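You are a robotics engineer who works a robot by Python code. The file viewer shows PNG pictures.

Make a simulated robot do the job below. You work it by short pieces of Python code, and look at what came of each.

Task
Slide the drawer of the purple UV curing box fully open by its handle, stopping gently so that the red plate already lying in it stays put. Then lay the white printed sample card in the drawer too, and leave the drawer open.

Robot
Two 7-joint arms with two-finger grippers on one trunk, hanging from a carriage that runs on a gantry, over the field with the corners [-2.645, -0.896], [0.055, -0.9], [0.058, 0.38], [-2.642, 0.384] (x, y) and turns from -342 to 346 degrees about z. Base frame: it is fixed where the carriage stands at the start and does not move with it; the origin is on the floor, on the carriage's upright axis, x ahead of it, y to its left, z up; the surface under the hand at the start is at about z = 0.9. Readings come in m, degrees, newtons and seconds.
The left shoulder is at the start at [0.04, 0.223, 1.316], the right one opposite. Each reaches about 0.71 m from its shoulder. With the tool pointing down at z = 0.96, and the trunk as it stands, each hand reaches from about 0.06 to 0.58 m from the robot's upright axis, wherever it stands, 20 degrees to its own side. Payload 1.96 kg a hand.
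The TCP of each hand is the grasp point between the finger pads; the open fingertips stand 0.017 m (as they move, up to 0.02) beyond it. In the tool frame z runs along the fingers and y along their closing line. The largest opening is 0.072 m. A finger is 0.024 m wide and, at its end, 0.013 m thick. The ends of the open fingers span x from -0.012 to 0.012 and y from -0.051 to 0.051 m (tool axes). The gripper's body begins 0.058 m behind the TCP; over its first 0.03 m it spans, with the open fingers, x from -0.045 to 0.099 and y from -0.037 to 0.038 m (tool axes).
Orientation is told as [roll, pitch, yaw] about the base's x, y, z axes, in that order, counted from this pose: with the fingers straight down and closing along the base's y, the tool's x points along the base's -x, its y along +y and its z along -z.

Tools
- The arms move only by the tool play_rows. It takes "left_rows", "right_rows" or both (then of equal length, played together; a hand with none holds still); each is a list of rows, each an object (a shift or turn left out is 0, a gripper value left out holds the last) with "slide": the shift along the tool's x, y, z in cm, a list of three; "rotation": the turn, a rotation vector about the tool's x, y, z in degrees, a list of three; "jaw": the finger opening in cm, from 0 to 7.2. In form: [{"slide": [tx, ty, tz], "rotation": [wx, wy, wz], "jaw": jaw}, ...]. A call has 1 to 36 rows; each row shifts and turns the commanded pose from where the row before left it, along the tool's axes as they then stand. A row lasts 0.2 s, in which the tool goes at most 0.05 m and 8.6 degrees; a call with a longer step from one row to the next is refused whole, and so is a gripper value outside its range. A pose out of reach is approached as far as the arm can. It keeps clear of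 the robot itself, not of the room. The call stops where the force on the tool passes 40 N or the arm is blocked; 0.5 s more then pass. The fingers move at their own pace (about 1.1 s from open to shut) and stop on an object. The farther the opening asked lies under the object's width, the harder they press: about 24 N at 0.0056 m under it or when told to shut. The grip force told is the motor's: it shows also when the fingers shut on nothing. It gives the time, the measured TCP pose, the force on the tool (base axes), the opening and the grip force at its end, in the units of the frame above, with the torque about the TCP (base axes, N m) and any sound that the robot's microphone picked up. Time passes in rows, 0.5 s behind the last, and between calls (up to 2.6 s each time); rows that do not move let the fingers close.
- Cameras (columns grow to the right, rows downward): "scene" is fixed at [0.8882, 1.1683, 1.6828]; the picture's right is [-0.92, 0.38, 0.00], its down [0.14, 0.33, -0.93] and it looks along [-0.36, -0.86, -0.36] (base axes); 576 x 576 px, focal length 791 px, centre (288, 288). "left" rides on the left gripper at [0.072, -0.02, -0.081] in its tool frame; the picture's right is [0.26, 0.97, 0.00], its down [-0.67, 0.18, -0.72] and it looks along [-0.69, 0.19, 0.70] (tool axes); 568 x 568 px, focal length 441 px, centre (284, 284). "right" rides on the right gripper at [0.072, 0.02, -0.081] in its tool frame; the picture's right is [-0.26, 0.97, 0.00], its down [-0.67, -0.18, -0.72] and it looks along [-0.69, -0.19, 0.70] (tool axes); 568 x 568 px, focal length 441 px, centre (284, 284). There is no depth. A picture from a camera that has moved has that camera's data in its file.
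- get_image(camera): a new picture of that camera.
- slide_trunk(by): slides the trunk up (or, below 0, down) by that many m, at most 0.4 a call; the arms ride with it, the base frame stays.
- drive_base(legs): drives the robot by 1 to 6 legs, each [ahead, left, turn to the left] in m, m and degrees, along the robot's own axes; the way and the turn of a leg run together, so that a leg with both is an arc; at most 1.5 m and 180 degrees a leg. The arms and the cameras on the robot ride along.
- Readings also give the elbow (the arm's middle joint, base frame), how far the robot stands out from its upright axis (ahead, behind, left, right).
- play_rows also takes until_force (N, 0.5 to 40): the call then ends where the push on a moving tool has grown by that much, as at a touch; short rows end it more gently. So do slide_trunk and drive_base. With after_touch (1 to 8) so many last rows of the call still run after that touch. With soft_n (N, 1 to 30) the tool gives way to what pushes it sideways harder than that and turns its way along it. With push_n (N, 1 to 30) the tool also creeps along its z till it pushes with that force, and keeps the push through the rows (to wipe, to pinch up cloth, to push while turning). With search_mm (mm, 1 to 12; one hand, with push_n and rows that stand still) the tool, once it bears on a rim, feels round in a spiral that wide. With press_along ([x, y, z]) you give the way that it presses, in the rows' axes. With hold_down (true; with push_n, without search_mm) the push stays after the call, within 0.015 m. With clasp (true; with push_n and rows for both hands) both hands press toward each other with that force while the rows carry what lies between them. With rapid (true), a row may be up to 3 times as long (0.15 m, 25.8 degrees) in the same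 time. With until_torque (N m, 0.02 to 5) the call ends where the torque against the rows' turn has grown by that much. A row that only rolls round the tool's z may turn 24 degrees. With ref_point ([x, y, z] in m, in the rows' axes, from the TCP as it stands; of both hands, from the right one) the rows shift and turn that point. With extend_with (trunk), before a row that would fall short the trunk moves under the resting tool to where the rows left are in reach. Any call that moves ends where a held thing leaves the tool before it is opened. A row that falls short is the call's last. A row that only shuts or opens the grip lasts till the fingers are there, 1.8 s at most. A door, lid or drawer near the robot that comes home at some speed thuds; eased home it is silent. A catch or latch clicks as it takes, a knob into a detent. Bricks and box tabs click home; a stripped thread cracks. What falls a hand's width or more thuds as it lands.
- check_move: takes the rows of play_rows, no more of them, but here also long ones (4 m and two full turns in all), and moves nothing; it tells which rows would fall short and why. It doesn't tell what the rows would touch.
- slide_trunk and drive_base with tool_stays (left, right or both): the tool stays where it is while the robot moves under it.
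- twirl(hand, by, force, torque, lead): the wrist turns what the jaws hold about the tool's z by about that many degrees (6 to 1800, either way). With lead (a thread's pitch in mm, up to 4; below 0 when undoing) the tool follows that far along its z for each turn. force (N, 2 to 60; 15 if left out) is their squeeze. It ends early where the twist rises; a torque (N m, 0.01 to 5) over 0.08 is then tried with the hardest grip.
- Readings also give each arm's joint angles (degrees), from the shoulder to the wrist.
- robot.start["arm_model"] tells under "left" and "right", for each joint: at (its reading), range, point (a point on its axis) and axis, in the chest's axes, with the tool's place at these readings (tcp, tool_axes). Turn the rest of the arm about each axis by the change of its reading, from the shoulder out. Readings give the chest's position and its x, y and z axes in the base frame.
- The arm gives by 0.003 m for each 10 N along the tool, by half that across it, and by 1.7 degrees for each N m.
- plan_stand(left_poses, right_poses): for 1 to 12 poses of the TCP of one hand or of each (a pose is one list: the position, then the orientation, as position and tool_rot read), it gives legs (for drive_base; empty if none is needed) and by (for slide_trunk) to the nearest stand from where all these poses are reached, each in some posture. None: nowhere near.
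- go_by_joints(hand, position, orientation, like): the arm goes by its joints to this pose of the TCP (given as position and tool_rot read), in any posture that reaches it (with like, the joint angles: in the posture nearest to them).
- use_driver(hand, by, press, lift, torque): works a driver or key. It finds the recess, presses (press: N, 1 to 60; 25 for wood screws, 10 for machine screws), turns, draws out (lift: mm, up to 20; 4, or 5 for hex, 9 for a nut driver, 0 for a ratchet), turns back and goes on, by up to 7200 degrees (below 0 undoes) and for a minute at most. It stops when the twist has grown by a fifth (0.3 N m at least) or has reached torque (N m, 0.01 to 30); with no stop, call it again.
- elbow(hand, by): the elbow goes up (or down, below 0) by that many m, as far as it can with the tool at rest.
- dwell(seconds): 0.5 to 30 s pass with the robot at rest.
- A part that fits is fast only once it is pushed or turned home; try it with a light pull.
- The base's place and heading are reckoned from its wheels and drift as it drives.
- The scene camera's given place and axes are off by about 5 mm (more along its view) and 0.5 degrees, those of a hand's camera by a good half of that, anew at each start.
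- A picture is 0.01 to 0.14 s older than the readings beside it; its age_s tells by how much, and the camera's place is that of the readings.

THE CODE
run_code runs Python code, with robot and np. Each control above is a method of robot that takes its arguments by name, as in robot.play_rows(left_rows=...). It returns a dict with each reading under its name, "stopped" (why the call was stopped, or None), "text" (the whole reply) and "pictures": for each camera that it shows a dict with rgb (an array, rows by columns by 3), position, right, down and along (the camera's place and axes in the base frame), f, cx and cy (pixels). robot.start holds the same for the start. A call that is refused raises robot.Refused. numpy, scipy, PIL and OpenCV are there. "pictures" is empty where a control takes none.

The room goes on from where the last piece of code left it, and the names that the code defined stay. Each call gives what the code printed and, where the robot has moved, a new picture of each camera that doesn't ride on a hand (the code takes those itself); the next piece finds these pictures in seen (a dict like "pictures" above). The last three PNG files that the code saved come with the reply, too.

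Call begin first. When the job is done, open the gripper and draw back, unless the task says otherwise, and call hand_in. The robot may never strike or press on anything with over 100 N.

Request:
begin()

```text
The code runs in /workdir/runs/start0.
time: 0.0
left_position: [0.3115, -0.0146, 1.2008]
left_tool_rot: [0.0, 0.0, 0.0]
left_contact_force: [0.1, 0.1, 0.5]
left_ft_torque: [-0.03, 0.01, 0.0]
left_width: 0.0722
left_grip_force: 0.0
left_joint angles: [136.0, -2.1, 67.7, 102.0, 55.8, -40.1, 17.3]
left_elbow: [0.2257, 0.1902, 1.4928]
right_position: [0.2962, -0.303, 1.2643]
right_tool_rot: [0.0, 0.1, 0.0]
right_contact_force: [0.1, 0.4, -0.1]
right_ft_torque: [0.0, 0.0, -0.03]
right_width: 0.0718
right_grip_force: 0.1
right_joint angles: [169.6, -17.1, -37.0, 124.7, -33.7, -52.2, -8.0]
right_elbow: [0.1088, -0.1628, 1.559]
trunk travel left (down, up): [-0.639, 0.201]
robot x, y, heading: [0.0032, -0.0003, 0.2]
stands out: [0.357, 0.094, 0.281, 0.354]
chest position: [-0.0003, -0.0, 1.3163]
chest axes: [[1.0, 0.0, 0.0], [0.0, 1.0, 0.0], [0.0, 0.0, 1.0]]
at 0 s; pictures: scene
```

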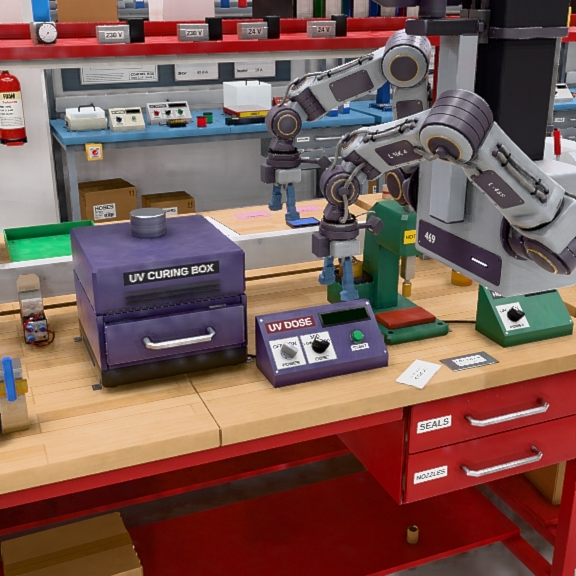

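```python
from PIL import Image
import json
print(robot.start.keys())
for k,v in robot.start.items():
    if k not in('pictures','text'): print(k,v)
def save(p,name,scale=1):
    im=Image.fromarray(p['rgb'])
    if scale!=1: im=im.resize((int(im.width*scale),int(im.height*scale)),Image.LANCZOS)
    im.save(name)
L=robot.get_image(camera='left');R=robot.get_image(camera='right')
print(L.keys())
for n,r in(('left',L),('right',R)):
    p=r['pictures'][n]; print({k:v for k,v in p.items() if k!='rgb'}); save(p,n+'.png')
S=robot.start['pictures']['scene']; save(S,'scene2.png',2.5)
print({k:v for k,v in S.items() if k!='rgb'})
```

```text
dict_keys(['stopped', 'text', 'time', 'left_position', 'left_tool_rot', 'left_contact_force', 'left_ft_torque', 'left_width', 'left_grip_force', 'left_joint angles', 'left_elbow', 'right_position', 'right_tool_rot', 'right_contact_force', 'right_ft_torque', 'right_width', 'right_grip_force', 'right_joint angles', 'right_elbow', 'trunk travel left (down, up)', 'robot x, y, heading', 'stands out', 'chest position', 'chest axes', 'pictures', 'arm_model'])
stopped None
time 0.0
left_position [0.3115, -0.0146, 1.2008]
left_tool_rot [0.0, 0.0, 0.0]
left_contact_force [0.1, 0.1, 0.5]
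left_ft_torque [-0.03, 0.01, 0.0]
left_width 0.0722
left_grip_force 0.0
left_joint angles [136.0, -2.1, 67.7, 102.0, 55.8, -40.1, 17.3]
left_elbow [0.2257, 0.1902, 1.4928]
right_position [0.2962, -0.303, 1.2643]
right_tool_rot [0.0, 0.1, 0.0]
right_contact_force [0.1, 0.4, -0.1]
right_ft_torque [0.0, 0.0, -0.03]
right_width 0.0718
right_grip_force 0.1
right_joint angles [169.6, -17.1, -37.0, 124.7, -33.7, -52.2, -8.0]
right_elbow [0.1088, -0.1628, 1.559]
trunk travel left (down, up) [-0.639, 0.201]
robot x, y, heading [0.0032, -0.0003, 0.2]
stands out [0.357, 0.094, 0.281, 0.354]
chest position [-0.0003, -0.0, 1.3163]
chest axes [[1.0, 0.0, 0.0], [0.0, 1.0, 0.0], [0.0, 0.0, 1.0]]
arm_model {'left': {'at': [136.05, -2.07, 67.72, 101.96, 55.77, -40.11, 17.27], 'range': [[-66.0, 170.0], [-23.0, 147.0], [-147.0, 147.0], [2.0, 144.0], [-84.0, 84.0], [-115.0, 115.0], [-172.0, 172.0]], 'point': [[0.04, 0.1579, 0.0], [0.04, 0.2227, 0.0], [0.0942, 0.2199, 0.0563], [0.2277, 0.1876, 0.1795], [0.2684, -0.0017, 0.1097], [0.3111, -0.015, 0.0566], [0.3112, -0.015, 0.0016]], 'axis': [[0.0, -1.0, 0.0], [-0.7199, 0.0, 0.6941], [-0.6936, 0.0362, -0.7195], [0.6757, 0.3789, -0.6324], [0.7303, -0.2271, 0.6443], [-0.297, -0.9549, 0.0001], [-0.0001, 0.0001, 1.0]], 'slides': [False, False, False, False, False, False, False], 'tcp': [0.3112, -0.015, -0.1164], 'tool_axes': [[-1.0, 0.0, -0.0001], [0.0, 1.0, -0.0001], [0.0001, -0.0001, -1.0]]}, 'right': {'at': [169.6, -17.12, -37.0, 124.68, -33.67, -52.19, -8.0], 'range': [[-66.0, 170.0], [-23.0, 147.0], [-147.0, 147.0], [2.0, 144.0], [-84.0, 84.0], [-115.0, 115.0], [-172.0, 172.0]], 'point': [[0.04, -0.1579, 0.0], [0.04, -0.2227, 0.0], [0.0535, -0.1997, 0.0735], [0.1077, -0.1619, 0.2458], [0.2416, -0.295, 0.1637], [0.2959, -0.3026, 0.1211], [0.2959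, -0.3026, 0.0661]], 'axis': [[0.0, -1.0, 0.0], [0.9836, 0.0, -0.1806], [0.1726, 0.2944, 0.94], [0.5495, 0.7632, -0.3399], [-0.6071, 0.0852, -0.79], [-0.139, -0.9903, 0.0], [0.0, 0.0, -1.0]], 'slides': [False, False, False, False, False, False, False], 'tcp': [0.2959, -0.3026, -0.0519], 'tool_axes': [[-1.0, -0.0001, 0.0], [-0.0001, 1.0, 0.0], [0.0, 0.0, -1.0]]}}
dict_keys(['stopped', 'text', 'taken', 'pictures'])
{'position': array([ 0.2391, -0.0339,  1.2812]), 'right': array([-2.616e-01,  9.652e-01, -2.000e-04]), 'down': array([0.6739, 0.1828, 0.7158]), 'along': array([ 0.691 ,  0.1871, -0.6983]), 'f': 440.7, 'cx': 284.0, 'cy': 284.0, 'age_s': 0.029}
{'position': array([ 0.2252, -0.2831,  1.3461]), 'right': array([2.618e-01, 9.651e-01, 1.000e-04]), 'down': array([ 0.6746, -0.1831,  0.7151]), 'along': array([ 0.6901, -0.1872, -0.6991]), 'f': 440.7, 'cx': 284.0, 'cy': 284.0, 'age_s': 0.041}
{'position': array([0.8882, 1.1683, 1.6828]), 'right': array([-0.9248,  0.3805,  0.    ]), 'down': array([ 0.1357,  0.3297, -0.9343]), 'along': array([-0.3555, -0.864 , -0.3566]), 'f': 791.3, 'cx': 288.0, 'cy': 288.0, 'age_s': 0.091}
at 0 s; pictures: left.png, right.png, scene2.png
```

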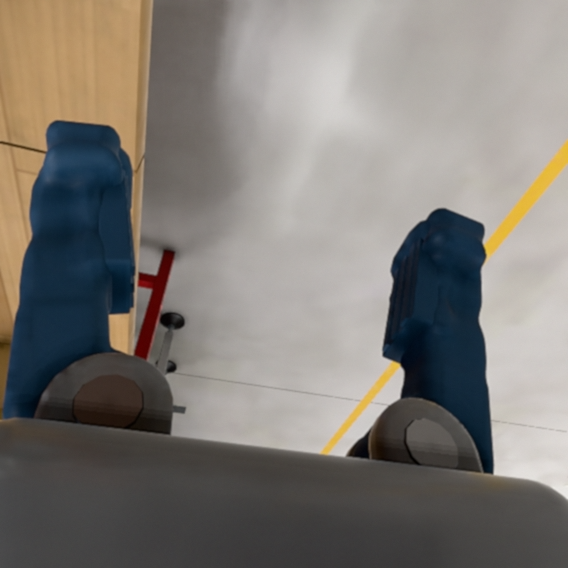

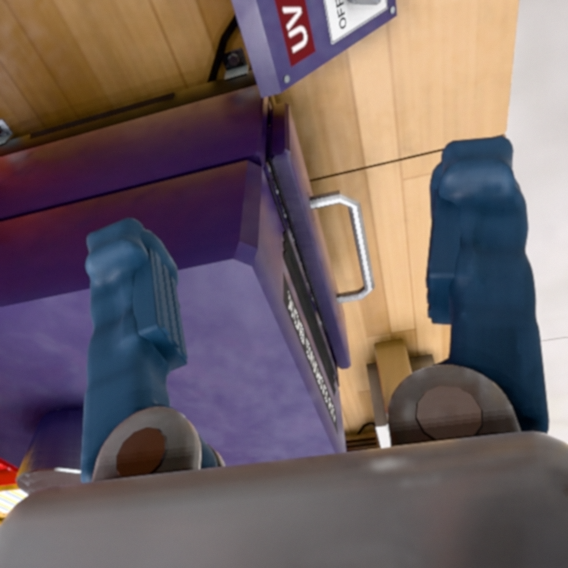

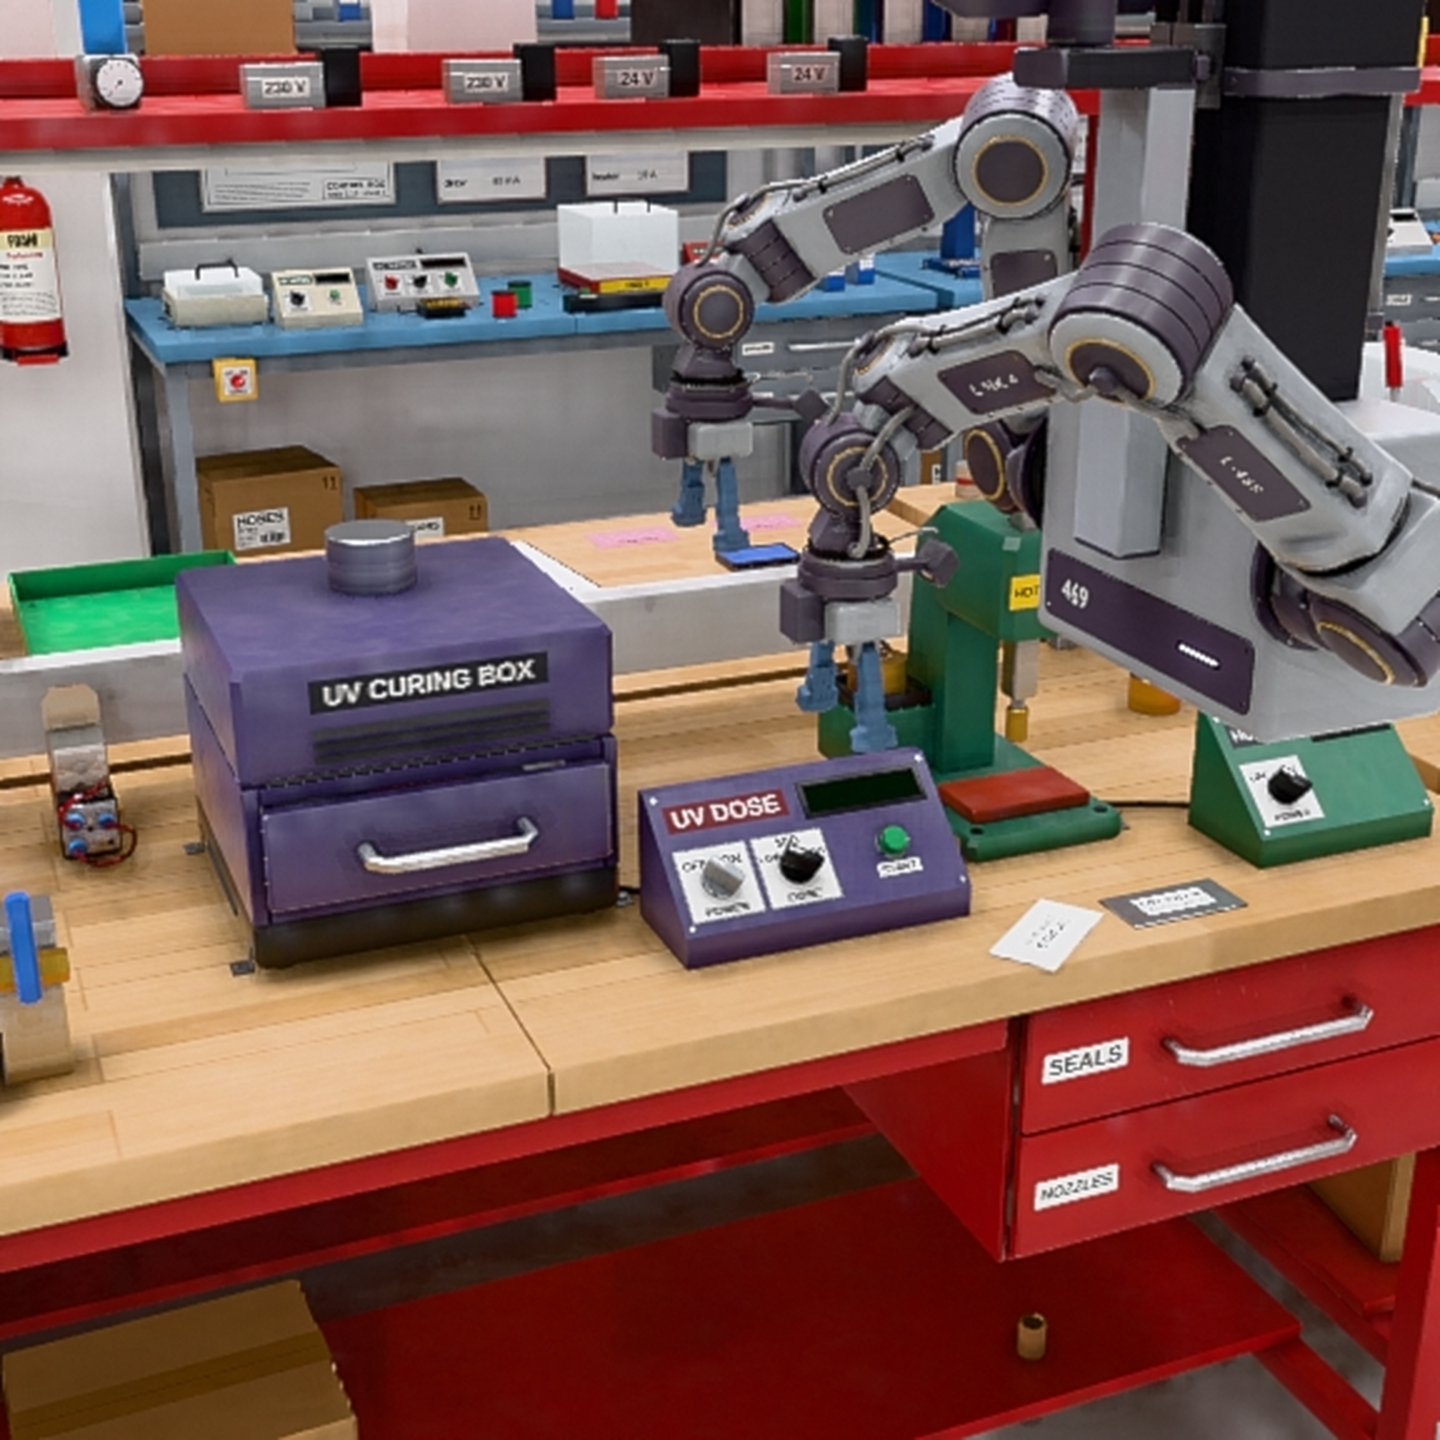

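```python
def ray(p,u,v):
    d=np.array(p['along'])+np.array(p['right'])*(u-p['cx'])/p['f']+np.array(p['down'])*(v-p['cy'])/p['f']
    return np.array(p['position']),d/np.linalg.norm(d)
def onz(p,u,v,z):
    o,d=ray(p,u,v); return o+d*(z-o[2])/d[2]
def ony(p,u,v,y):
    o,d=ray(p,u,v); return o+d*(y-o[1])/d[1]
def proj(p,X):
    q=np.array(X)-p['position']; z=q@p['along']
    return np.array([p['cx']+p['f']*(q@p['right'])/z,p['cy']+p['f']*(q@p['down'])/z])
def tri(*obs):
    A=np.zeros((3,3));b=np.zeros(3);rs=[]
    for p,u,v in obs:
        o,d=ray(p,u,v);M=np.eye(3)-np.outer(d,d);A+=M;b+=M@o;rs.append((o,M))
    X=np.linalg.solve(A,b)
    return X,[round(float(np.linalg.norm(M@(X-o))),4) for o,M in rs]
def crop(p,box,name,scale=4):
    im=Image.fromarray(p['rgb']).crop(box); im=im.resize((int(im.width*scale),int(im.height*scale)),Image.BICUBIC); im.save(name)
np.set_printoptions(precision=4,suppress=True)
R0=R['pictures']['right'];L0=L['pictures']['left']
for n,(u,v) in dict(card1=(1043,898),card2=(1104,912),card3=(1057,972),card4=(990,953),edge1=(552,1072),edge2=(1430,893),edge3=(0,1190),boxFL=(258,968),boxFR=(617,905),ctl1=(688,968),ctl2=(970,914),g1=(1100,900),g2=(1247,905)).items():
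    print(n,onz(S,u/2.5,v/2.5,0.9))
print('hA',tri((S,368/2.5,862/2.5),(R0,368,290)))
print('hB',tri((S,531/2.5,835/2.5),(R0,352,203)))
print('seam edge',tri((S,552/2.5,1072/2.5),(L0,140,160)))
print('box top corner',tri((S,608/2.5,628/2.5),(R0,245,262)))
crop(S,(370,320,520,410),'c1.png',7)
crop(S,(60,200,270,400),'c2.png',5)
```

```text
card1 [ 0.0101 -0.2034  0.9   ]
card2 [-0.0251 -0.1586  0.9   ]
card3 [ 0.0723 -0.0779  0.9   ]
card4 [ 0.1069 -0.1288  0.9   ]
edge1 [ 0.5097 -0.0858  0.9   ]
edge2 [-0.3183 -0.0794  0.9   ]
edge3 [ 0.9062 -0.0821  0.9   ]
boxFL [ 0.6858 -0.3379  0.9   ]
boxFR [ 0.3687 -0.3356  0.9   ]
ctl1 [ 0.3536 -0.2013  0.9   ]
ctl2 [ 0.0865 -0.2002  0.9   ]
g1 [-0.035  -0.1805  0.9   ]
g2 [-0.1506 -0.122   0.9   ]
hA (array([ 0.5977, -0.2861,  1.0039]), [0.0004, 0.0004])
hB (array([ 0.4654, -0.2827,  1.0098]), [0.0049, 0.0049])
seam edge (array([ 0.5005, -0.1142,  0.8816]), [0.0008, 0.0008])
box top corner (array([ 0.3743, -0.3437,  1.1632]), [0.0073, 0.0073])
at 0 s; pictures: c1.png, c2.png
```

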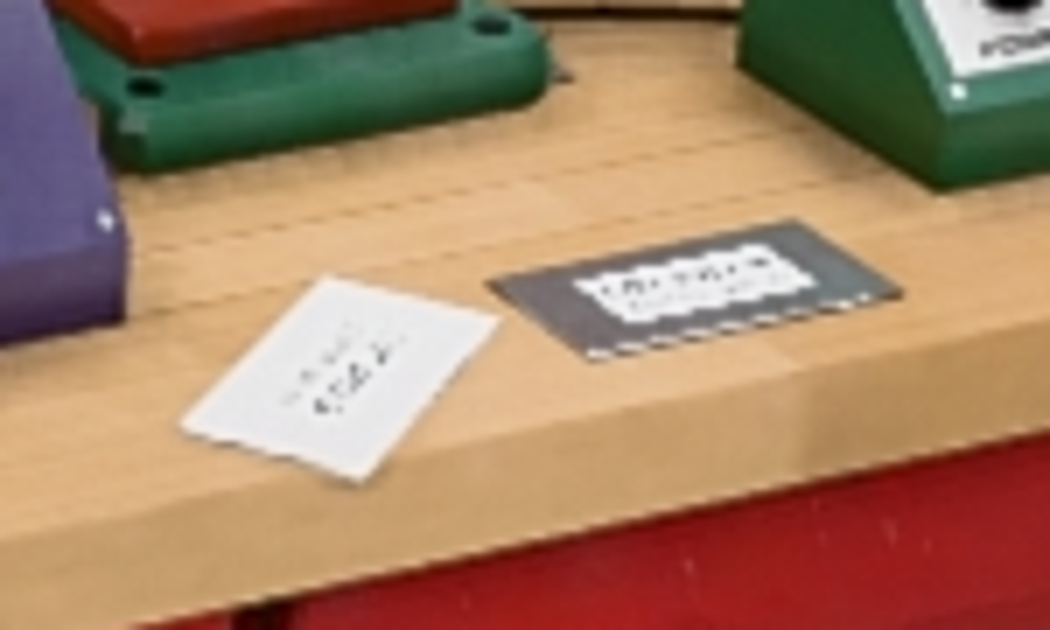

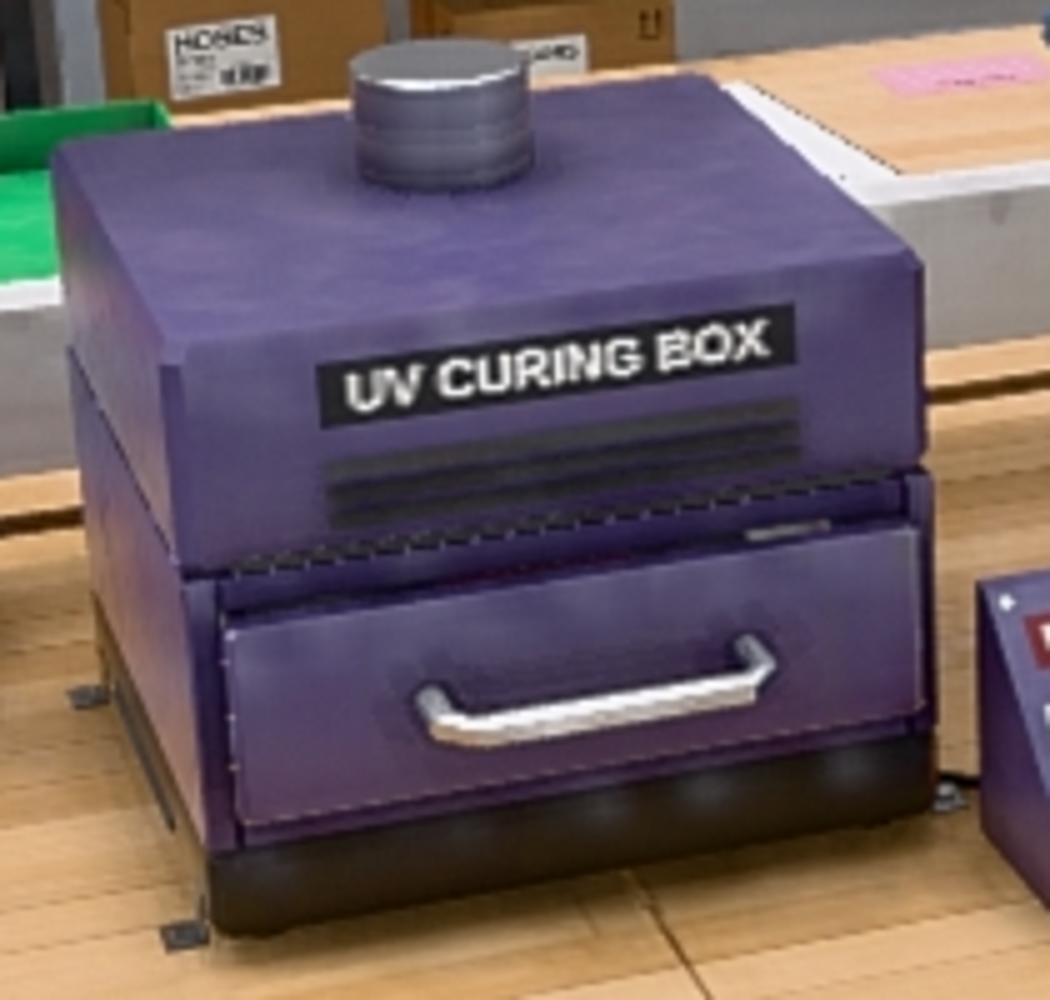

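```python
def show(r,keys=None):
    print(r['text'])
r=robot.drive_base(legs=[[0.0,0.30,0],[0,0,-90]])
show(r)
def pics(*names):
    out={}
    for n in names:
        out[n]=robot.get_image(camera=n)['pictures'][n]; save(out[n],n+'.png',1.5)
    return out
P=pics('left','right')
```

```text
time: 5.7
left_position: [-0.0147, -0.0046, 1.1997]
left_tool_rot: [0.0, 0.0, -89.8]
left_contact_force: [0.2, -0.5, 0.3]
left_ft_torque: [0.02, 0.0, 0.01]
left_width: 0.0722
left_grip_force: 0.0
left_joint angles: [136.1, -2.1, 67.7, 101.9, 55.8, -40.1, 17.3]
left_elbow: [0.1885, 0.0786, 1.4949]
right_position: [-0.3015, 0.0082, 1.2654]
right_tool_rot: [0.0, 0.0, -89.8]
right_contact_force: [-0.9, 0.4, 0.5]
right_ft_torque: [0.03, 0.04, 0.0]
right_width: 0.0718
right_grip_force: 0.0
right_joint angles: [169.6, -17.1, -37.0, 124.7, -33.7, -52.2, -8.0]
right_elbow: [-0.1594, 0.1967, 1.564]
trunk travel left (down, up): [-0.639, 0.201]
robot x, y, heading: [0.0052, 0.3053, -89.9]
stands out: [0.357, 0.094, 0.281, 0.354]
chest position: [0.0001, 0.306, 1.3161]
chest axes: [[0.0055, -1.0, 0.0], [1.0, 0.0055, -0.0001], [0.0001, 0.0, 1.0]]
at 6 s; pictures: scene, left.png, right.png
```

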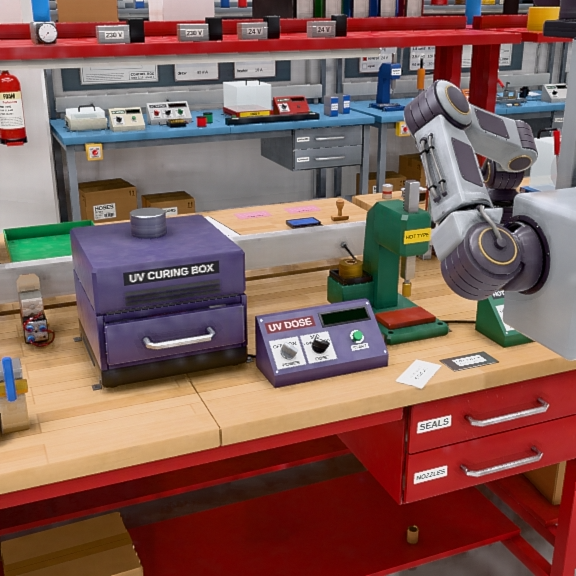

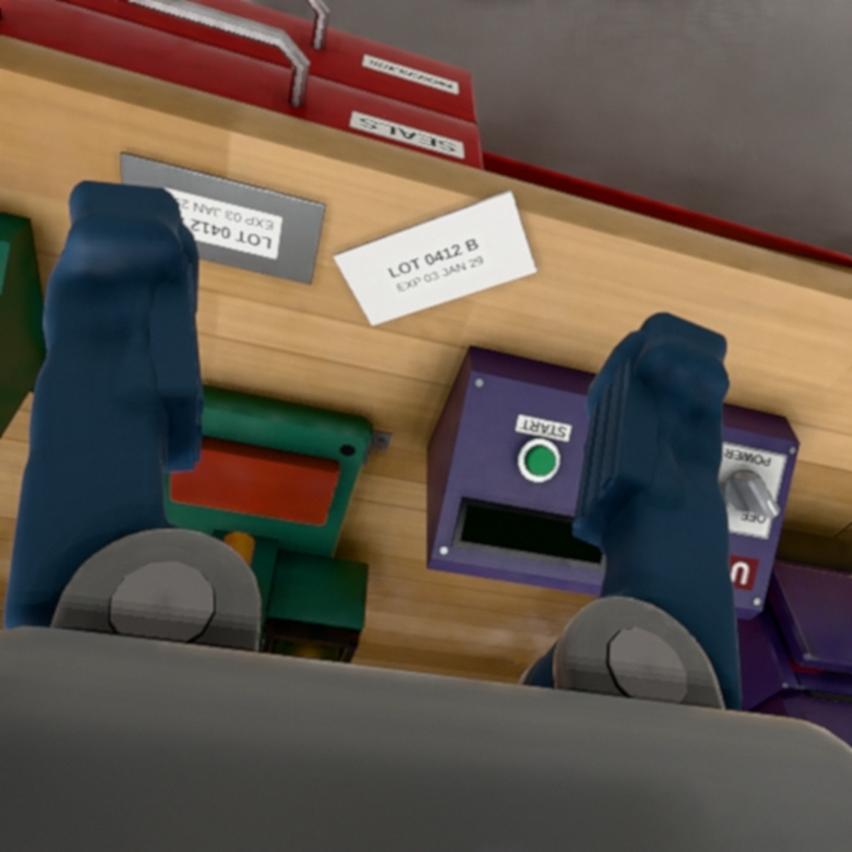

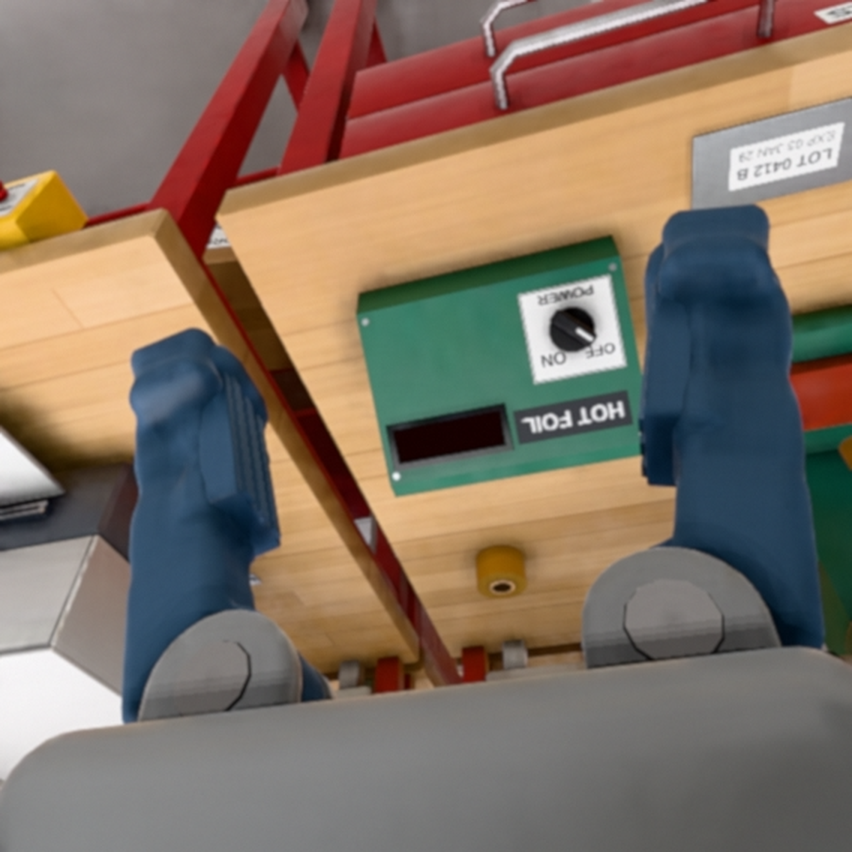

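```python
L1=P['left'];R1=P['right'];S1=seen['scene']
cs=[((1043,898),(373,325)),((1104,912),(334,257)),((1057,972),(511,191)),((990,953),(537,271))]
Cs=[]
for (a,b) in cs:
    X,e=tri((S,a[0]/2.5,a[1]/2.5),(L1,b[0]/1.5,b[1]/1.5)); print(X,e, onz(L1,b[0]/1.5,b[1]/1.5,0.9)); Cs.append(onz(L1,b[0]/1.5,b[1]/1.5,0.9))
for i in range(4): print(np.linalg.norm(Cs[i]-Cs[(i+1)%4]))
print('grey',tri((L1,121/1.5,153/1.5),(R1,693/1.5,138/1.5)),tri((S,1247/2.5,905/2.5),(L1,121/1.5,153/1.5),(R1,693/1.5,138/1.5)))
print('edge',onz(L1,0,68/1.5,.9),onz(L1,232/1.5,130/1.5,.9),onz(L1,850/1.5,292/1.5,.9))
crop(L1,(200,100,380,240),'c1.png',6)
```

```text
[ 0.0042 -0.219   0.895 ] [0.0042, 0.0042] [ 0.0062 -0.2197  0.9   ]
[-0.032  -0.1735  0.8938] [0.0032, 0.0032] [-0.0301 -0.1726  0.9   ]
[ 0.0641 -0.0984  0.8915] [0.0051, 0.0051] [ 0.0655 -0.0992  0.9   ]
[ 0.1008 -0.146   0.894 ] [0.0046, 0.0046] [ 0.1021 -0.1471  0.9   ]
0.059426716212599935
0.12052338897825847
0.060233004652979955
0.1202924417910829
grey (array([-0.1584, -0.1355,  0.9081]), [0.0019, 0.0019]) (array([-0.1595, -0.139 ,  0.8958]), [0.0056, 0.0027, 0.006])
edge [-0.2205 -0.1071  0.9   ] [-0.0996 -0.1072  0.9   ] [ 0.3148 -0.1055  0.9   ]
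at 6 s; pictures: c1.png
```

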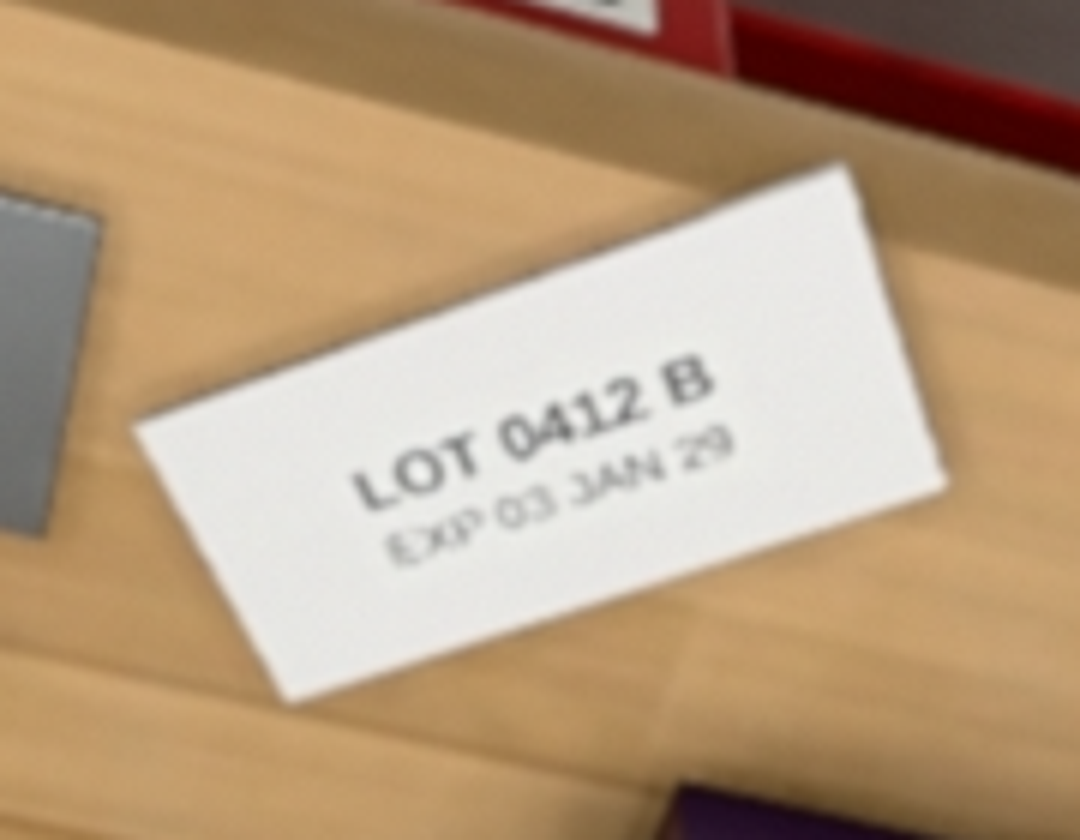

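```python
from scipy.spatial.transform import Rotation as Ro
RB=np.diag([-1.,1,-1])
def rot2R(rpy): return Ro.from_euler('xyz',rpy,degrees=True).as_matrix()@RB
def R2rot(Rm): return Ro.from_matrix(Rm@RB.T).as_euler('xyz',degrees=True)
def Rzy(z,y):
    z=np.array(z,float);z/=np.linalg.norm(z);y=np.array(y,float);y-=z*(y@z);y/=np.linalg.norm(y)
    return np.column_stack([np.cross(y,z),y,z])
ST={'r':r}
def upd(r):
    if 'left_position' in r: ST['r']=r
    return r
def pose(h):
    r=ST['r']; return np.array(r[h+'_position']),rot2R(r[h+'_tool_rot'])
def mkrows(p0,R0_,p1,R1_,step=0.03,ang=7,n=None,jaw=None):
    p0=np.array(p0,float);p1=np.array(p1,float)
    rv=Ro.from_matrix(R0_.T@R1_).as_rotvec()
    if n is None: n=int(max(1,np.ceil(np.linalg.norm(p1-p0)/step),np.ceil(np.degrees(np.linalg.norm(rv))/ang)))
    rows=[];Rc=R0_.copy()
    for i in range(n):
        row={'slide':(Rc.T@(p1-p0)/n*100).tolist(),'rotation':np.degrees(rv/n).tolist()}
        if jaw is not None: row['jaw']=jaw
        rows.append(row);Rc=Rc@Ro.from_rotvec(rv/n).as_matrix()
    return rows
def brief(r,h):
    print('t',r['time'],'stopped',r['stopped'],'|',h,r[h+'_position'],r[h+'_tool_rot'],'F',r[h+'_contact_force'],'T',r[h+'_ft_torque'],'w',r[h+'_width'],'g',r[h+'_grip_force'])
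    print('   q',r[h+'_joint angles'],'elbow',r[h+'_elbow'],'chest',r['chest position'])
    known=('time','left_','right_','trunk travel','robot x','stands out','chest ')
    ex=[l for l in r['text'].split('\n') if l.strip() and not l.startswith(known)]
    if ex: print('   >>',ex)
    for l in r['text'].split('\n'):
        if 'mean' in l and l.startswith(h): print('   ',l)
def move(h,p1,R1_=None,step=0.03,ang=7,n=None,jaw=None,quiet=False,**kw):
    p0,R0_=pose(h)
    if R1_ is None: R1_=R0_
    rows=mkrows(p0,R0_,p1,R1_,step,ang,n,jaw)
    for i in range(0,len(rows),36):
        r=upd(robot.play_rows(**{h+'_rows':rows[i:i+36]},**kw))
        if r['stopped']: break
    if not quiet: brief(r,h)
    return r
def check(h,*wps):
    p0,R0_=pose(h);rows=[]
    for p1,R1_ in wps:
        rows+=mkrows(p0,R0_,p1,R1_,0.08,15);p0,R0_=p1,R1_
    r=robot.check_move(**{h+'_rows':rows}); print(len(rows),r['text'])
def P6(p,Rm): return list(map(float,p))+R2rot(Rm).tolist()
for ysign in (1,-1):
  for tilt in (0,15):
    t=np.radians(tilt)
    Rh=Rzy([0,-np.cos(t),-np.sin(t)],[0,0,ysign])
    ps=[P6([0.53,y,1.005],Rh) for y in(-0.29,-0.2,-0.1,-0.03,0.02)]
    print(ysign,tilt,R2rot(Rh),robot.plan_stand(left_poses=ps)['text'])
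```

```text
1 0 [ 90.   0. 180.] legs: [[0.0673, 0.0569, 0.0]]
by: -0.2
1 15 [ 75.   0. 180.] legs: [[0.0727, 0.0569, 0.0]]
by: -0.1
-1 0 [-90.   0.   0.] legs: [[0.0673, 0.0569, 0.0]]
by: -0.2
-1 15 [-75.   0.   0.] legs: [[0.0727, 0.0569, 0.0]]
by: -0.1
at 6 s; pictures: scene
```

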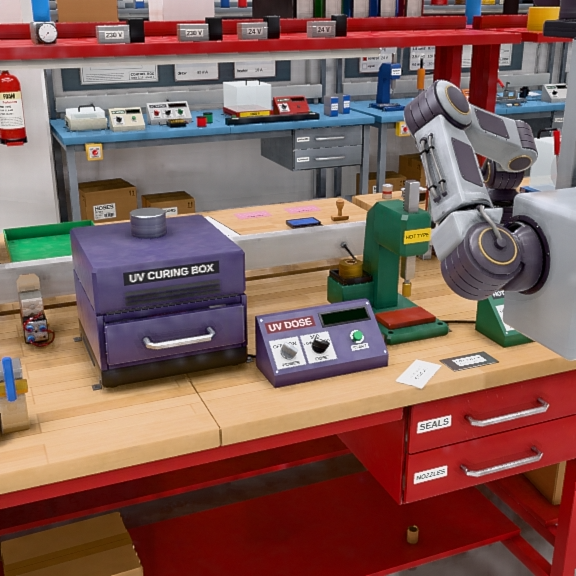

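```python
from scipy.optimize import least_squares
AM=robot.start['arm_model']
def fk(h,q,pts=False):
    m=AM[h];Rm=np.eye(3);t=np.zeros(3);P_=[]
    for i in range(7):
        a=np.array(m['axis'][i]);a/=np.linalg.norm(a);p=np.array(m['point'][i])
        P_.append(Rm@p+t)
        Ri=Ro.from_rotvec(a*np.radians(q[i]-m['at'][i])).as_matrix()
        t=t+Rm@(p-Ri@p);Rm=Rm@Ri
    T=Rm@np.array(m['tcp'])+t;A=Rm@np.array(m['tool_axes']).T
    return (T,A,P_) if pts else (T,A)
def chestT(x,y,z,hd): return np.array([x,y,z]),Ro.from_euler('z',hd,degrees=True).as_matrix()
def ik(h,p,Rm,ch,q0,w=0.002):
    c,C=ch;pl=C.T@(np.array(p)-c);Rl=C.T@Rm
    rg=np.array(AM[h]['range']);mid=rg.mean(1);half=(rg[:,1]-rg[:,0])/2
    def f(q):
        T,A=fk(h,q)
        return np.r_[(T-pl)*10,Ro.from_matrix(A.T@Rl).as_rotvec()*2,w*10*((q-mid)/half)**3]
    s=least_squares(f,np.clip(q0,rg[:,0]+1,rg[:,1]-1),bounds=(rg[:,0],rg[:,1]),x_scale=50)
    e=np.linalg.norm(f(s.x)[:6]);mg=np.min(np.minimum(s.x-rg[:,0],rg[:,1]-s.x))
    el=C@fk(h,s.x,True)[2][3]+c
    return s.x,e,mg,el
np.set_printoptions(precision=3,suppress=True,linewidth=150)
q0=np.array(ST['r']['left_joint angles'])
for (cy,cz,hd) in((0.2,1.2,-90),(0.2,1.2,-70),(0.15,1.22,-60),(0.2,1.25,-75)):
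  print('stand',cy,cz,hd)
  for ysign in (1,-1):
    t=np.radians(15);Rh=Rzy([0,-np.cos(t),-np.sin(t)],[0,0,ysign]);q=np.array([60,40,40,90,0,0,90*ysign])
    for y in(-0.29,-0.17,-0.05,0.0):
        q,e,mg,el=ik('left',[0.53,y,1.005],Rh,chestT(0.045,cy,cz,hd),q);print(ysign,y,q.round(0),round(e,3),round(mg),el)
```

```text
stand 0.2 1.2 -90
1 -0.29 [170. 110.   0.  92.   5.   3. 161.] 0.031 0 [0.513 0.148 1.109]
1 -0.17 [118. 123.  45. 112.   2.  -1. 157.] 0.0 15 [0.498 0.26  1.124]
1 -0.05 [ 65. 127.  54. 122. -38. -13. 164.] 0.0 8 [0.49  0.292 1.243]
1 0.0 [ 57. 129.  48. 121. -50. -20. 164.] 0.0 8 [0.482 0.295 1.266]
-1 -0.29 [ 93.  85.  52.  90. -20.   5.   2.] 0.0 54 [0.525 0.112 1.185]
-1 -0.17 [ 71. 108.  65. 112. -27.   2.  -9.] 0.0 32 [0.524 0.216 1.206]
-1 -0.05 [ 51. 121.  58. 121. -51. -10. -13.] 0.0 23 [0.503 0.258 1.261]
-1 0.0 [ 51. 126.  49. 121. -56. -18. -14.] 0.0 21 [0.491 0.278 1.271]
stand 0.2 1.2 -70
1 -0.29 [ 56.  48. 117.  69.   8.  -0. 159.] 0.0 13 [0.492 0.143 1.103]
1 -0.17 [ 57.  76.  97. 100.  -9.   4. 169.] 0.0 3 [0.526 0.251 1.154]
1 -0.05 [124. 111.  33. 117.   1.  -5. 156.] 0.0 16 [0.483 0.374 1.135]
1 0.0 [108. 119.  47. 121.   1. -11. 154.] 0.0 18 [0.457 0.413 1.149]
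-1 -0.29 [ 91.  45.  47.  68. -23.   3.  17.] 0.0 61 [0.495 0.109 1.186]
-1 -0.17 [ 93.  73.  51.  99. -21.   5.  -3.] 0.0 45 [0.53  0.231 1.188]
-1 -0.05 [ 85. 100.  58. 117. -18.  -4. -17.] 0.0 27 [0.504 0.351 1.187]
-1 0.0 [ 66. 108.  68. 121. -25. -10. -18.] 0.0 23 [0.489 0.378 1.213]
stand 0.15 1.22 -60
1 -0.29 [ 56.  40. 116.  67.   9.  -3. 154.] 0.0 18 [0.478 0.14  1.108]
1 -0.17 [ 52.  67. 102.  97.  -6.  -0. 163.] 0.0 9 [0.509 0.253 1.148]
1 -0.05 [ 90.  90.  49. 113. -21.  -8. 162.] 0.0 10 [0.494 0.339 1.202]
1 0.0 [120. 112.  32. 117.   2. -15. 151.] 0.0 21 [0.44  0.404 1.157]
-1 -0.29 [ 87.  36.  49.  66. -25.   1.  15.] 0.0 59 [0.487 0.104 1.19 ]
-1 -0.17 [ 90.  63.  50.  96. -26.   3.  -4.] 0.0 48 [0.519 0.22  1.201]
-1 -0.05 [ 90.  90.  49. 113. -21.  -8. -18.] 0.0 31 [0.494 0.339 1.202]
-1 0.0 [ 80. 100.  56. 117. -20. -14. -22.] 0.0 27 [0.471 0.379 1.209]
stand 0.2 1.25 -75
1 -0.29 [ 47.  53. 117.  68.  -1.  -3. 159.] 0.0 13 [0.492 0.134 1.138]
1 -0.17 [ 46.  78.  95.  96. -23.   2. 168.] 0.0 4 [0.527 0.225 1.195]
1 -0.05 [120. 116.  26. 112.  -8.  -9. 151.] 0.0 21 [0.481 0.356 1.175]
1 0.0 [102. 120.  36. 115. -15. -16. 151.] 0.0 21 [0.469 0.384 1.205]
-1 -0.29 [ 82.  50.  49.  65. -29.   4.  14.] 0.0 55 [0.496 0.093 1.205]
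-1 -0.17 [ 81.  75.  51.  95. -33.   4.  -5.] 0.0 49 [0.53  0.203 1.219]
-1 -0.05 [ 83.  99.  43. 111. -35.  -6. -18.] 0.0 33 [0.516 0.309 1.233]
-1 0.0 [ 72. 106.  47. 114. -39. -12. -20.] 0.0 30 [0.504 0.338 1.248]
at 6 s; pictures: none, as the robot has not moved
```

```python
r=upd(robot.drive_base(legs=[[0.095,0.042,0]]));brief(r,'left');print(r['robot x, y, heading'])
t=np.radians(15);Rh=Rzy([0,-np.cos(t),-np.sin(t)],[0,0,-1])
Rd=rot2R([0,0,-90])
check('left',([0.3,-0.14,1.2],rot2R([0,0,-45])),([0.53,-0.14,1.16],Rh))
```

```text
t 7.1 stopped None | left [0.0286, -0.0977, 1.1997] [0.0, 0.0, -89.8] F [-0.2, 0.1, -0.5] T [0.03, -0.02, 0.04] w 0.0722 g 0.0
   q [136.0, -2.1, 67.7, 102.0, 55.8, -40.1, 17.3] elbow [0.2297, -0.0129, 1.4938] chest [0.0436, 0.214, 1.3162]
[0.0426, 0.2141, -89.5]
10 every row is in reach
at 7 s; pictures: scene
```

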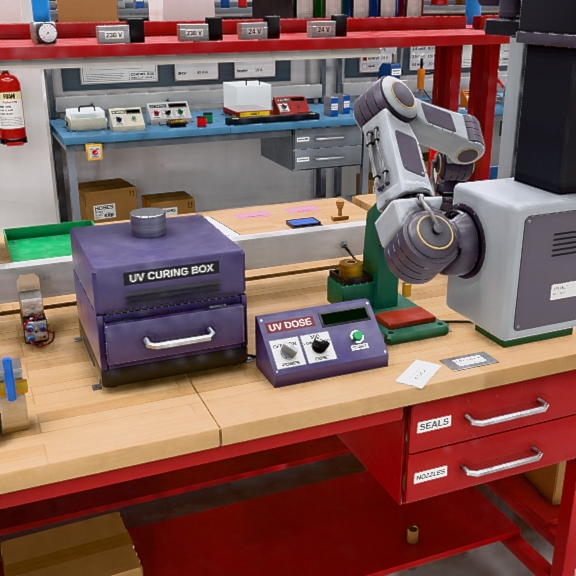

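```python
r=move('left',[0.3,-0.14,1.2],rot2R([0,0,-45]))
r=move('left',[0.53,-0.14,1.18],Rh)
r=upd(robot.slide_trunk(by=-0.1));brief(r,'left')
P=pics('left');H1=P['left']
```

```text
t 9.6 stopped None | left [0.302, -0.1364, 1.1974] [0.0, 0.1, -44.9] F [0.2, -0.1, 0.6] T [-0.01, 0.04, -0.05] w 0.0722 g 0.1
   q [144.9, 41.3, 43.3, 114.7, 69.1, -32.7, 17.6] elbow [0.4253, 0.0415, 1.4778] chest [0.0437, 0.2137, 1.3167]
   >> ["left joints allow a turn about the tool's z of: [200.0, -150.0]"]
t 12.8 stopped None | left [0.5295, -0.1424, 1.1819] [-75.1, -0.3, 0.0] F [-0.5, -0.1, 0.0] T [-0.01, -0.03, -0.01] w 0.0722 g 0.1
   q [144.7, 137.7, 59.3, 118.0, 43.8, 5.0, -26.7] elbow [0.4587, 0.2669, 1.163] chest [0.0419, 0.2134, 1.3163]
   >> ["left joints allow a turn about the tool's z of: [160.0, -200.0]"]
t 14.5 stopped None | left [0.5284, -0.1418, 1.0835] [-75.1, -0.3, 0.0] F [0.0, -0.2, -0.1] T [-0.06, -0.01, 0.0] w 0.0722 g 0.1
   q [144.4, 137.5, 59.6, 118.2, 43.7, 5.0, -26.2] elbow [0.4608, 0.2648, 1.063] chest [0.0431, 0.213, 1.2162]
at 15 s; pictures: scene, left.png
```

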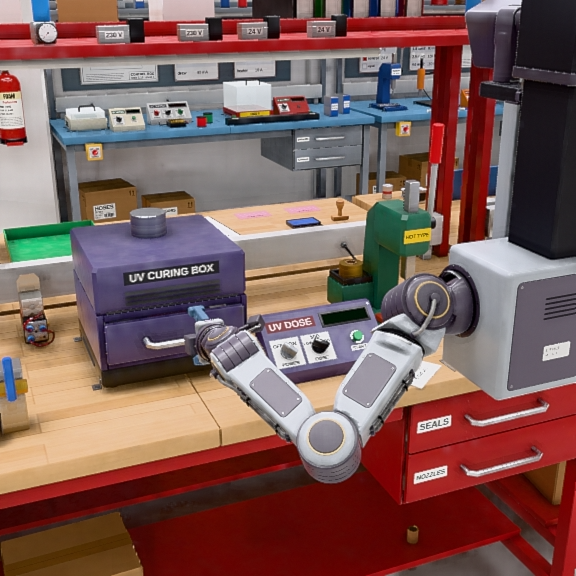

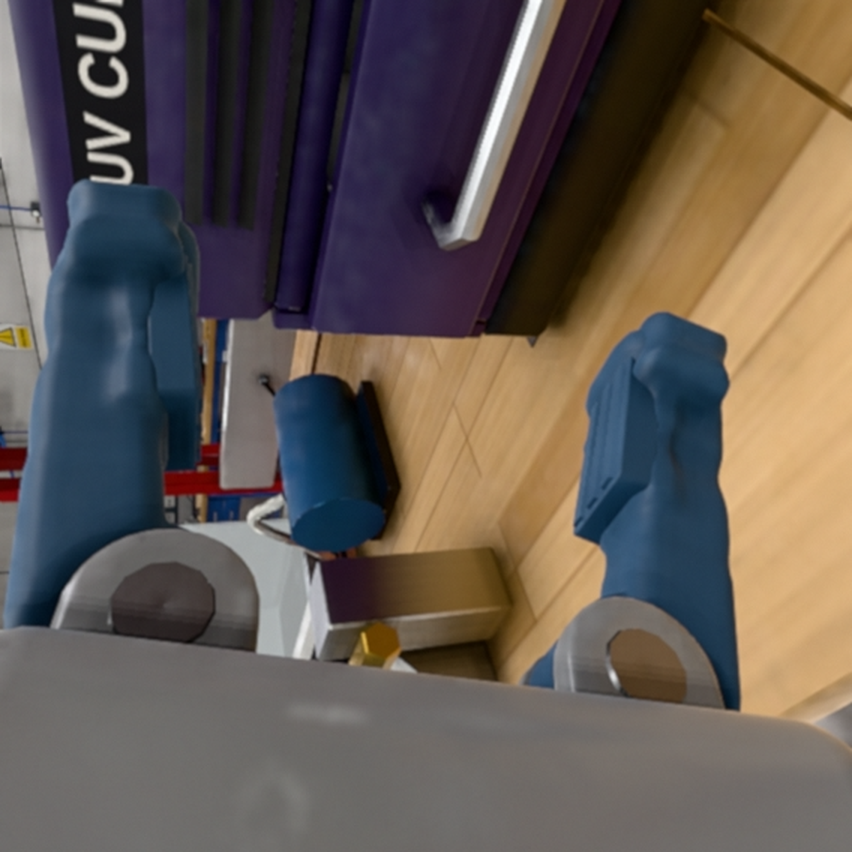

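```python
r=upd(robot.elbow(hand='left',by=0.15));brief(r,'left')
r=move('left',[0.50,-0.20,1.025],Rh)
P=pics('left');H2=P['left']
```

```text
t 16.4 stopped None | left [0.5285, -0.1418, 1.0815] [-75.1, -0.3, -0.1] F [-0.5, -0.8, 0.5] T [-0.01, -0.01, 0.0] w 0.0722 g 0.1
   q [85.8, 119.7, 72.6, 119.8, -4.3, 0.3, -8.9] elbow [0.5043, 0.2826, 1.2161] chest [0.043, 0.213, 1.2166]
t 17.5 stopped None | left [0.5, -0.2005, 1.0265] [-75.1, 0.2, 0.3] F [0.3, 0.4, -0.3] T [-0.02, 0.0, 0.01] w 0.0722 g 0.2
   q [88.0, 100.8, 56.4, 111.3, -20.2, 9.3, -9.6] elbow [0.5234, 0.2032, 1.2032] chest [0.0431, 0.2132, 1.2166]
   >> ["left joints allow a turn about the tool's z of: [160.0, -180.0]"]
at 18 s; pictures: scene, left.png
```

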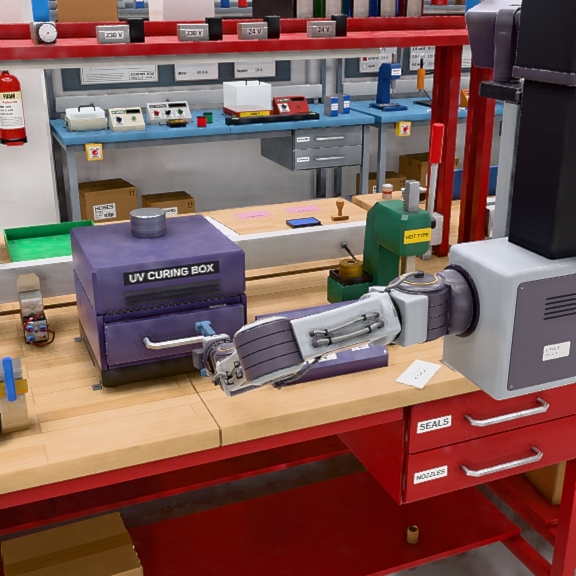

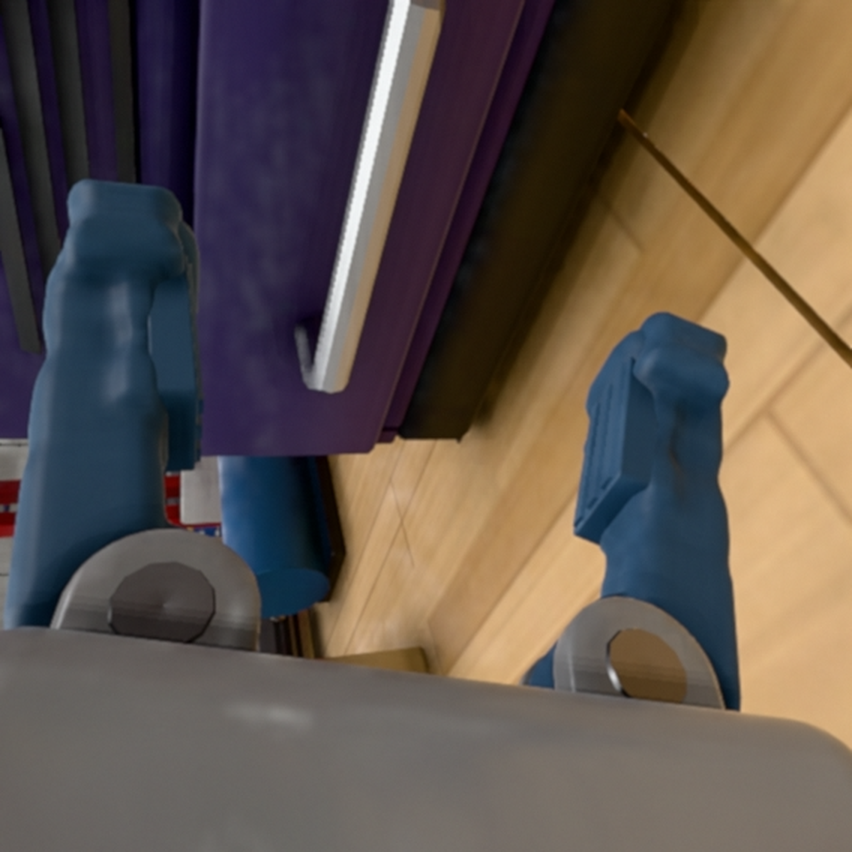

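```python
def plane(p,a,b,s=1.5):
    o,d1=ray(p,a[0]/s,a[1]/s);_,d2=ray(p,b[0]/s,b[1]/s);n=np.cross(d1,d2);n/=np.linalg.norm(n);return n,n@o
def line_at_x(pls,x):
    A=np.array([n[1:] for n,c in pls]);b=np.array([c-n[0]*x for n,c in pls]);s=np.linalg.lstsq(A,b,rcond=None)[0];return np.r_[x,s],A@s-b
np.set_printoptions(precision=4)
pls=[plane(H1,(466,225),(545,0)),plane(H2,(331,370),(413,10))]
for x in(.48,.53,.58): print(line_at_x(pls,x))
pls.append(plane(R0,(356,210),(368,285),1))
pls.append(plane(S,(390,865),(515,843),2.5))
for x in(.48,.53,.58): print(line_at_x(pls,x))
print('bar end',tri((H1,462/1.5,236/1.5),(H2,329/1.5,381/1.5)))
print('post root',tri((H1,432/1.5,208/1.5),(H2,306/1.5,333/1.5)))
print('front lower corner',tri((H1,468/1.5,335/1.5),(H2,372/1.5,452/1.5)))
print('seam',tri((H1,707/1.5,15/1.5),(H2,623/1.5,115/1.5)))
print('front top edge',line_at_x([plane(H1,(315,300),(366,0)),plane(H2,(195,200),(201,0))],.53))
print('front low edge',line_at_x([plane(H1,(470,332),(606,0)),plane(H2,(375,445),(526,0))],.53))
```

```text
(array([ 0.48  , -0.2824,  1.0165]), array([0., 0.]))
(array([ 0.53  , -0.2861,  1.0153]), array([-0.,  0.]))
(array([ 0.58  , -0.2897,  1.0141]), array([-0., -0.]))
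(array([ 0.48  , -0.2821,  1.0118]), array([ 0.0044,  0.0047, -0.0005, -0.0093]))
(array([ 0.53  , -0.2832,  1.0113]), array([ 0.0049,  0.0047, -0.0005, -0.0098]))
(array([ 0.58  , -0.2843,  1.0108]), array([ 0.0054,  0.0048, -0.0005, -0.0104]))
bar end (array([ 0.5889, -0.2936,  1.0125]), [0.0002, 0.0002])
post root (array([ 0.596 , -0.3275,  1.0148]), [0.0006, 0.0006])
front lower corner (array([ 0.6682, -0.3267,  0.9727]), [0.0002, 0.0002])
seam (array([ 0.5059, -0.3627,  0.8965]), [0.0003, 0.0003])
front top edge (array([ 0.53  , -0.3395,  1.0571]), array([0., 0.]))
front low edge (array([ 0.53  , -0.3223,  0.9731]), array([-0., -0.]))
at 18 s; pictures: none, as the robot has not moved
```

```python
G=np.array([0.528,-0.287,1.014])
r=move('left',G-Rh[:,2]*0.05,Rh,step=0.015,jaw=4.5)
r=move('left',G,Rh,step=0.01,until_force=4)
P=pics('left');H3=P['left']
print(proj(H3,G)*1.5)
```

```text
t 18.8 stopped None | left [0.5284, -0.2392, 1.026] [-75.0, 0.2, 0.0] F [0.7, 0.9, 0.6] T [0.01, 0.02, 0.0] w 0.0451 g 0.1
   q [89.9, 92.8, 56.7, 98.4, -18.5, 4.8, -3.2] elbow [0.5265, 0.1668, 1.2019] chest [0.0431, 0.213, 1.2166]
   >> ["left joints allow a turn about the tool's z of: [170.0, -170.0]"]
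t 21.3 stopped None | left [0.5285, -0.2853, 1.0147] [-74.9, -0.2, -0.1] F [0.3, 0.9, 0.2] T [0.01, 0.0, 0.01] w 0.0451 g 0.0
   q [88.3, 80.8, 55.0, 86.3, -21.3, 5.2, 3.2] elbow [0.5198, 0.1114, 1.1981] chest [0.0431, 0.213, 1.2166]
   >> ["left joints allow a turn about the tool's z of: [180.0, -170.0]"]
[430.0865 388.1906]
at 21 s; pictures: scene, left.png
```

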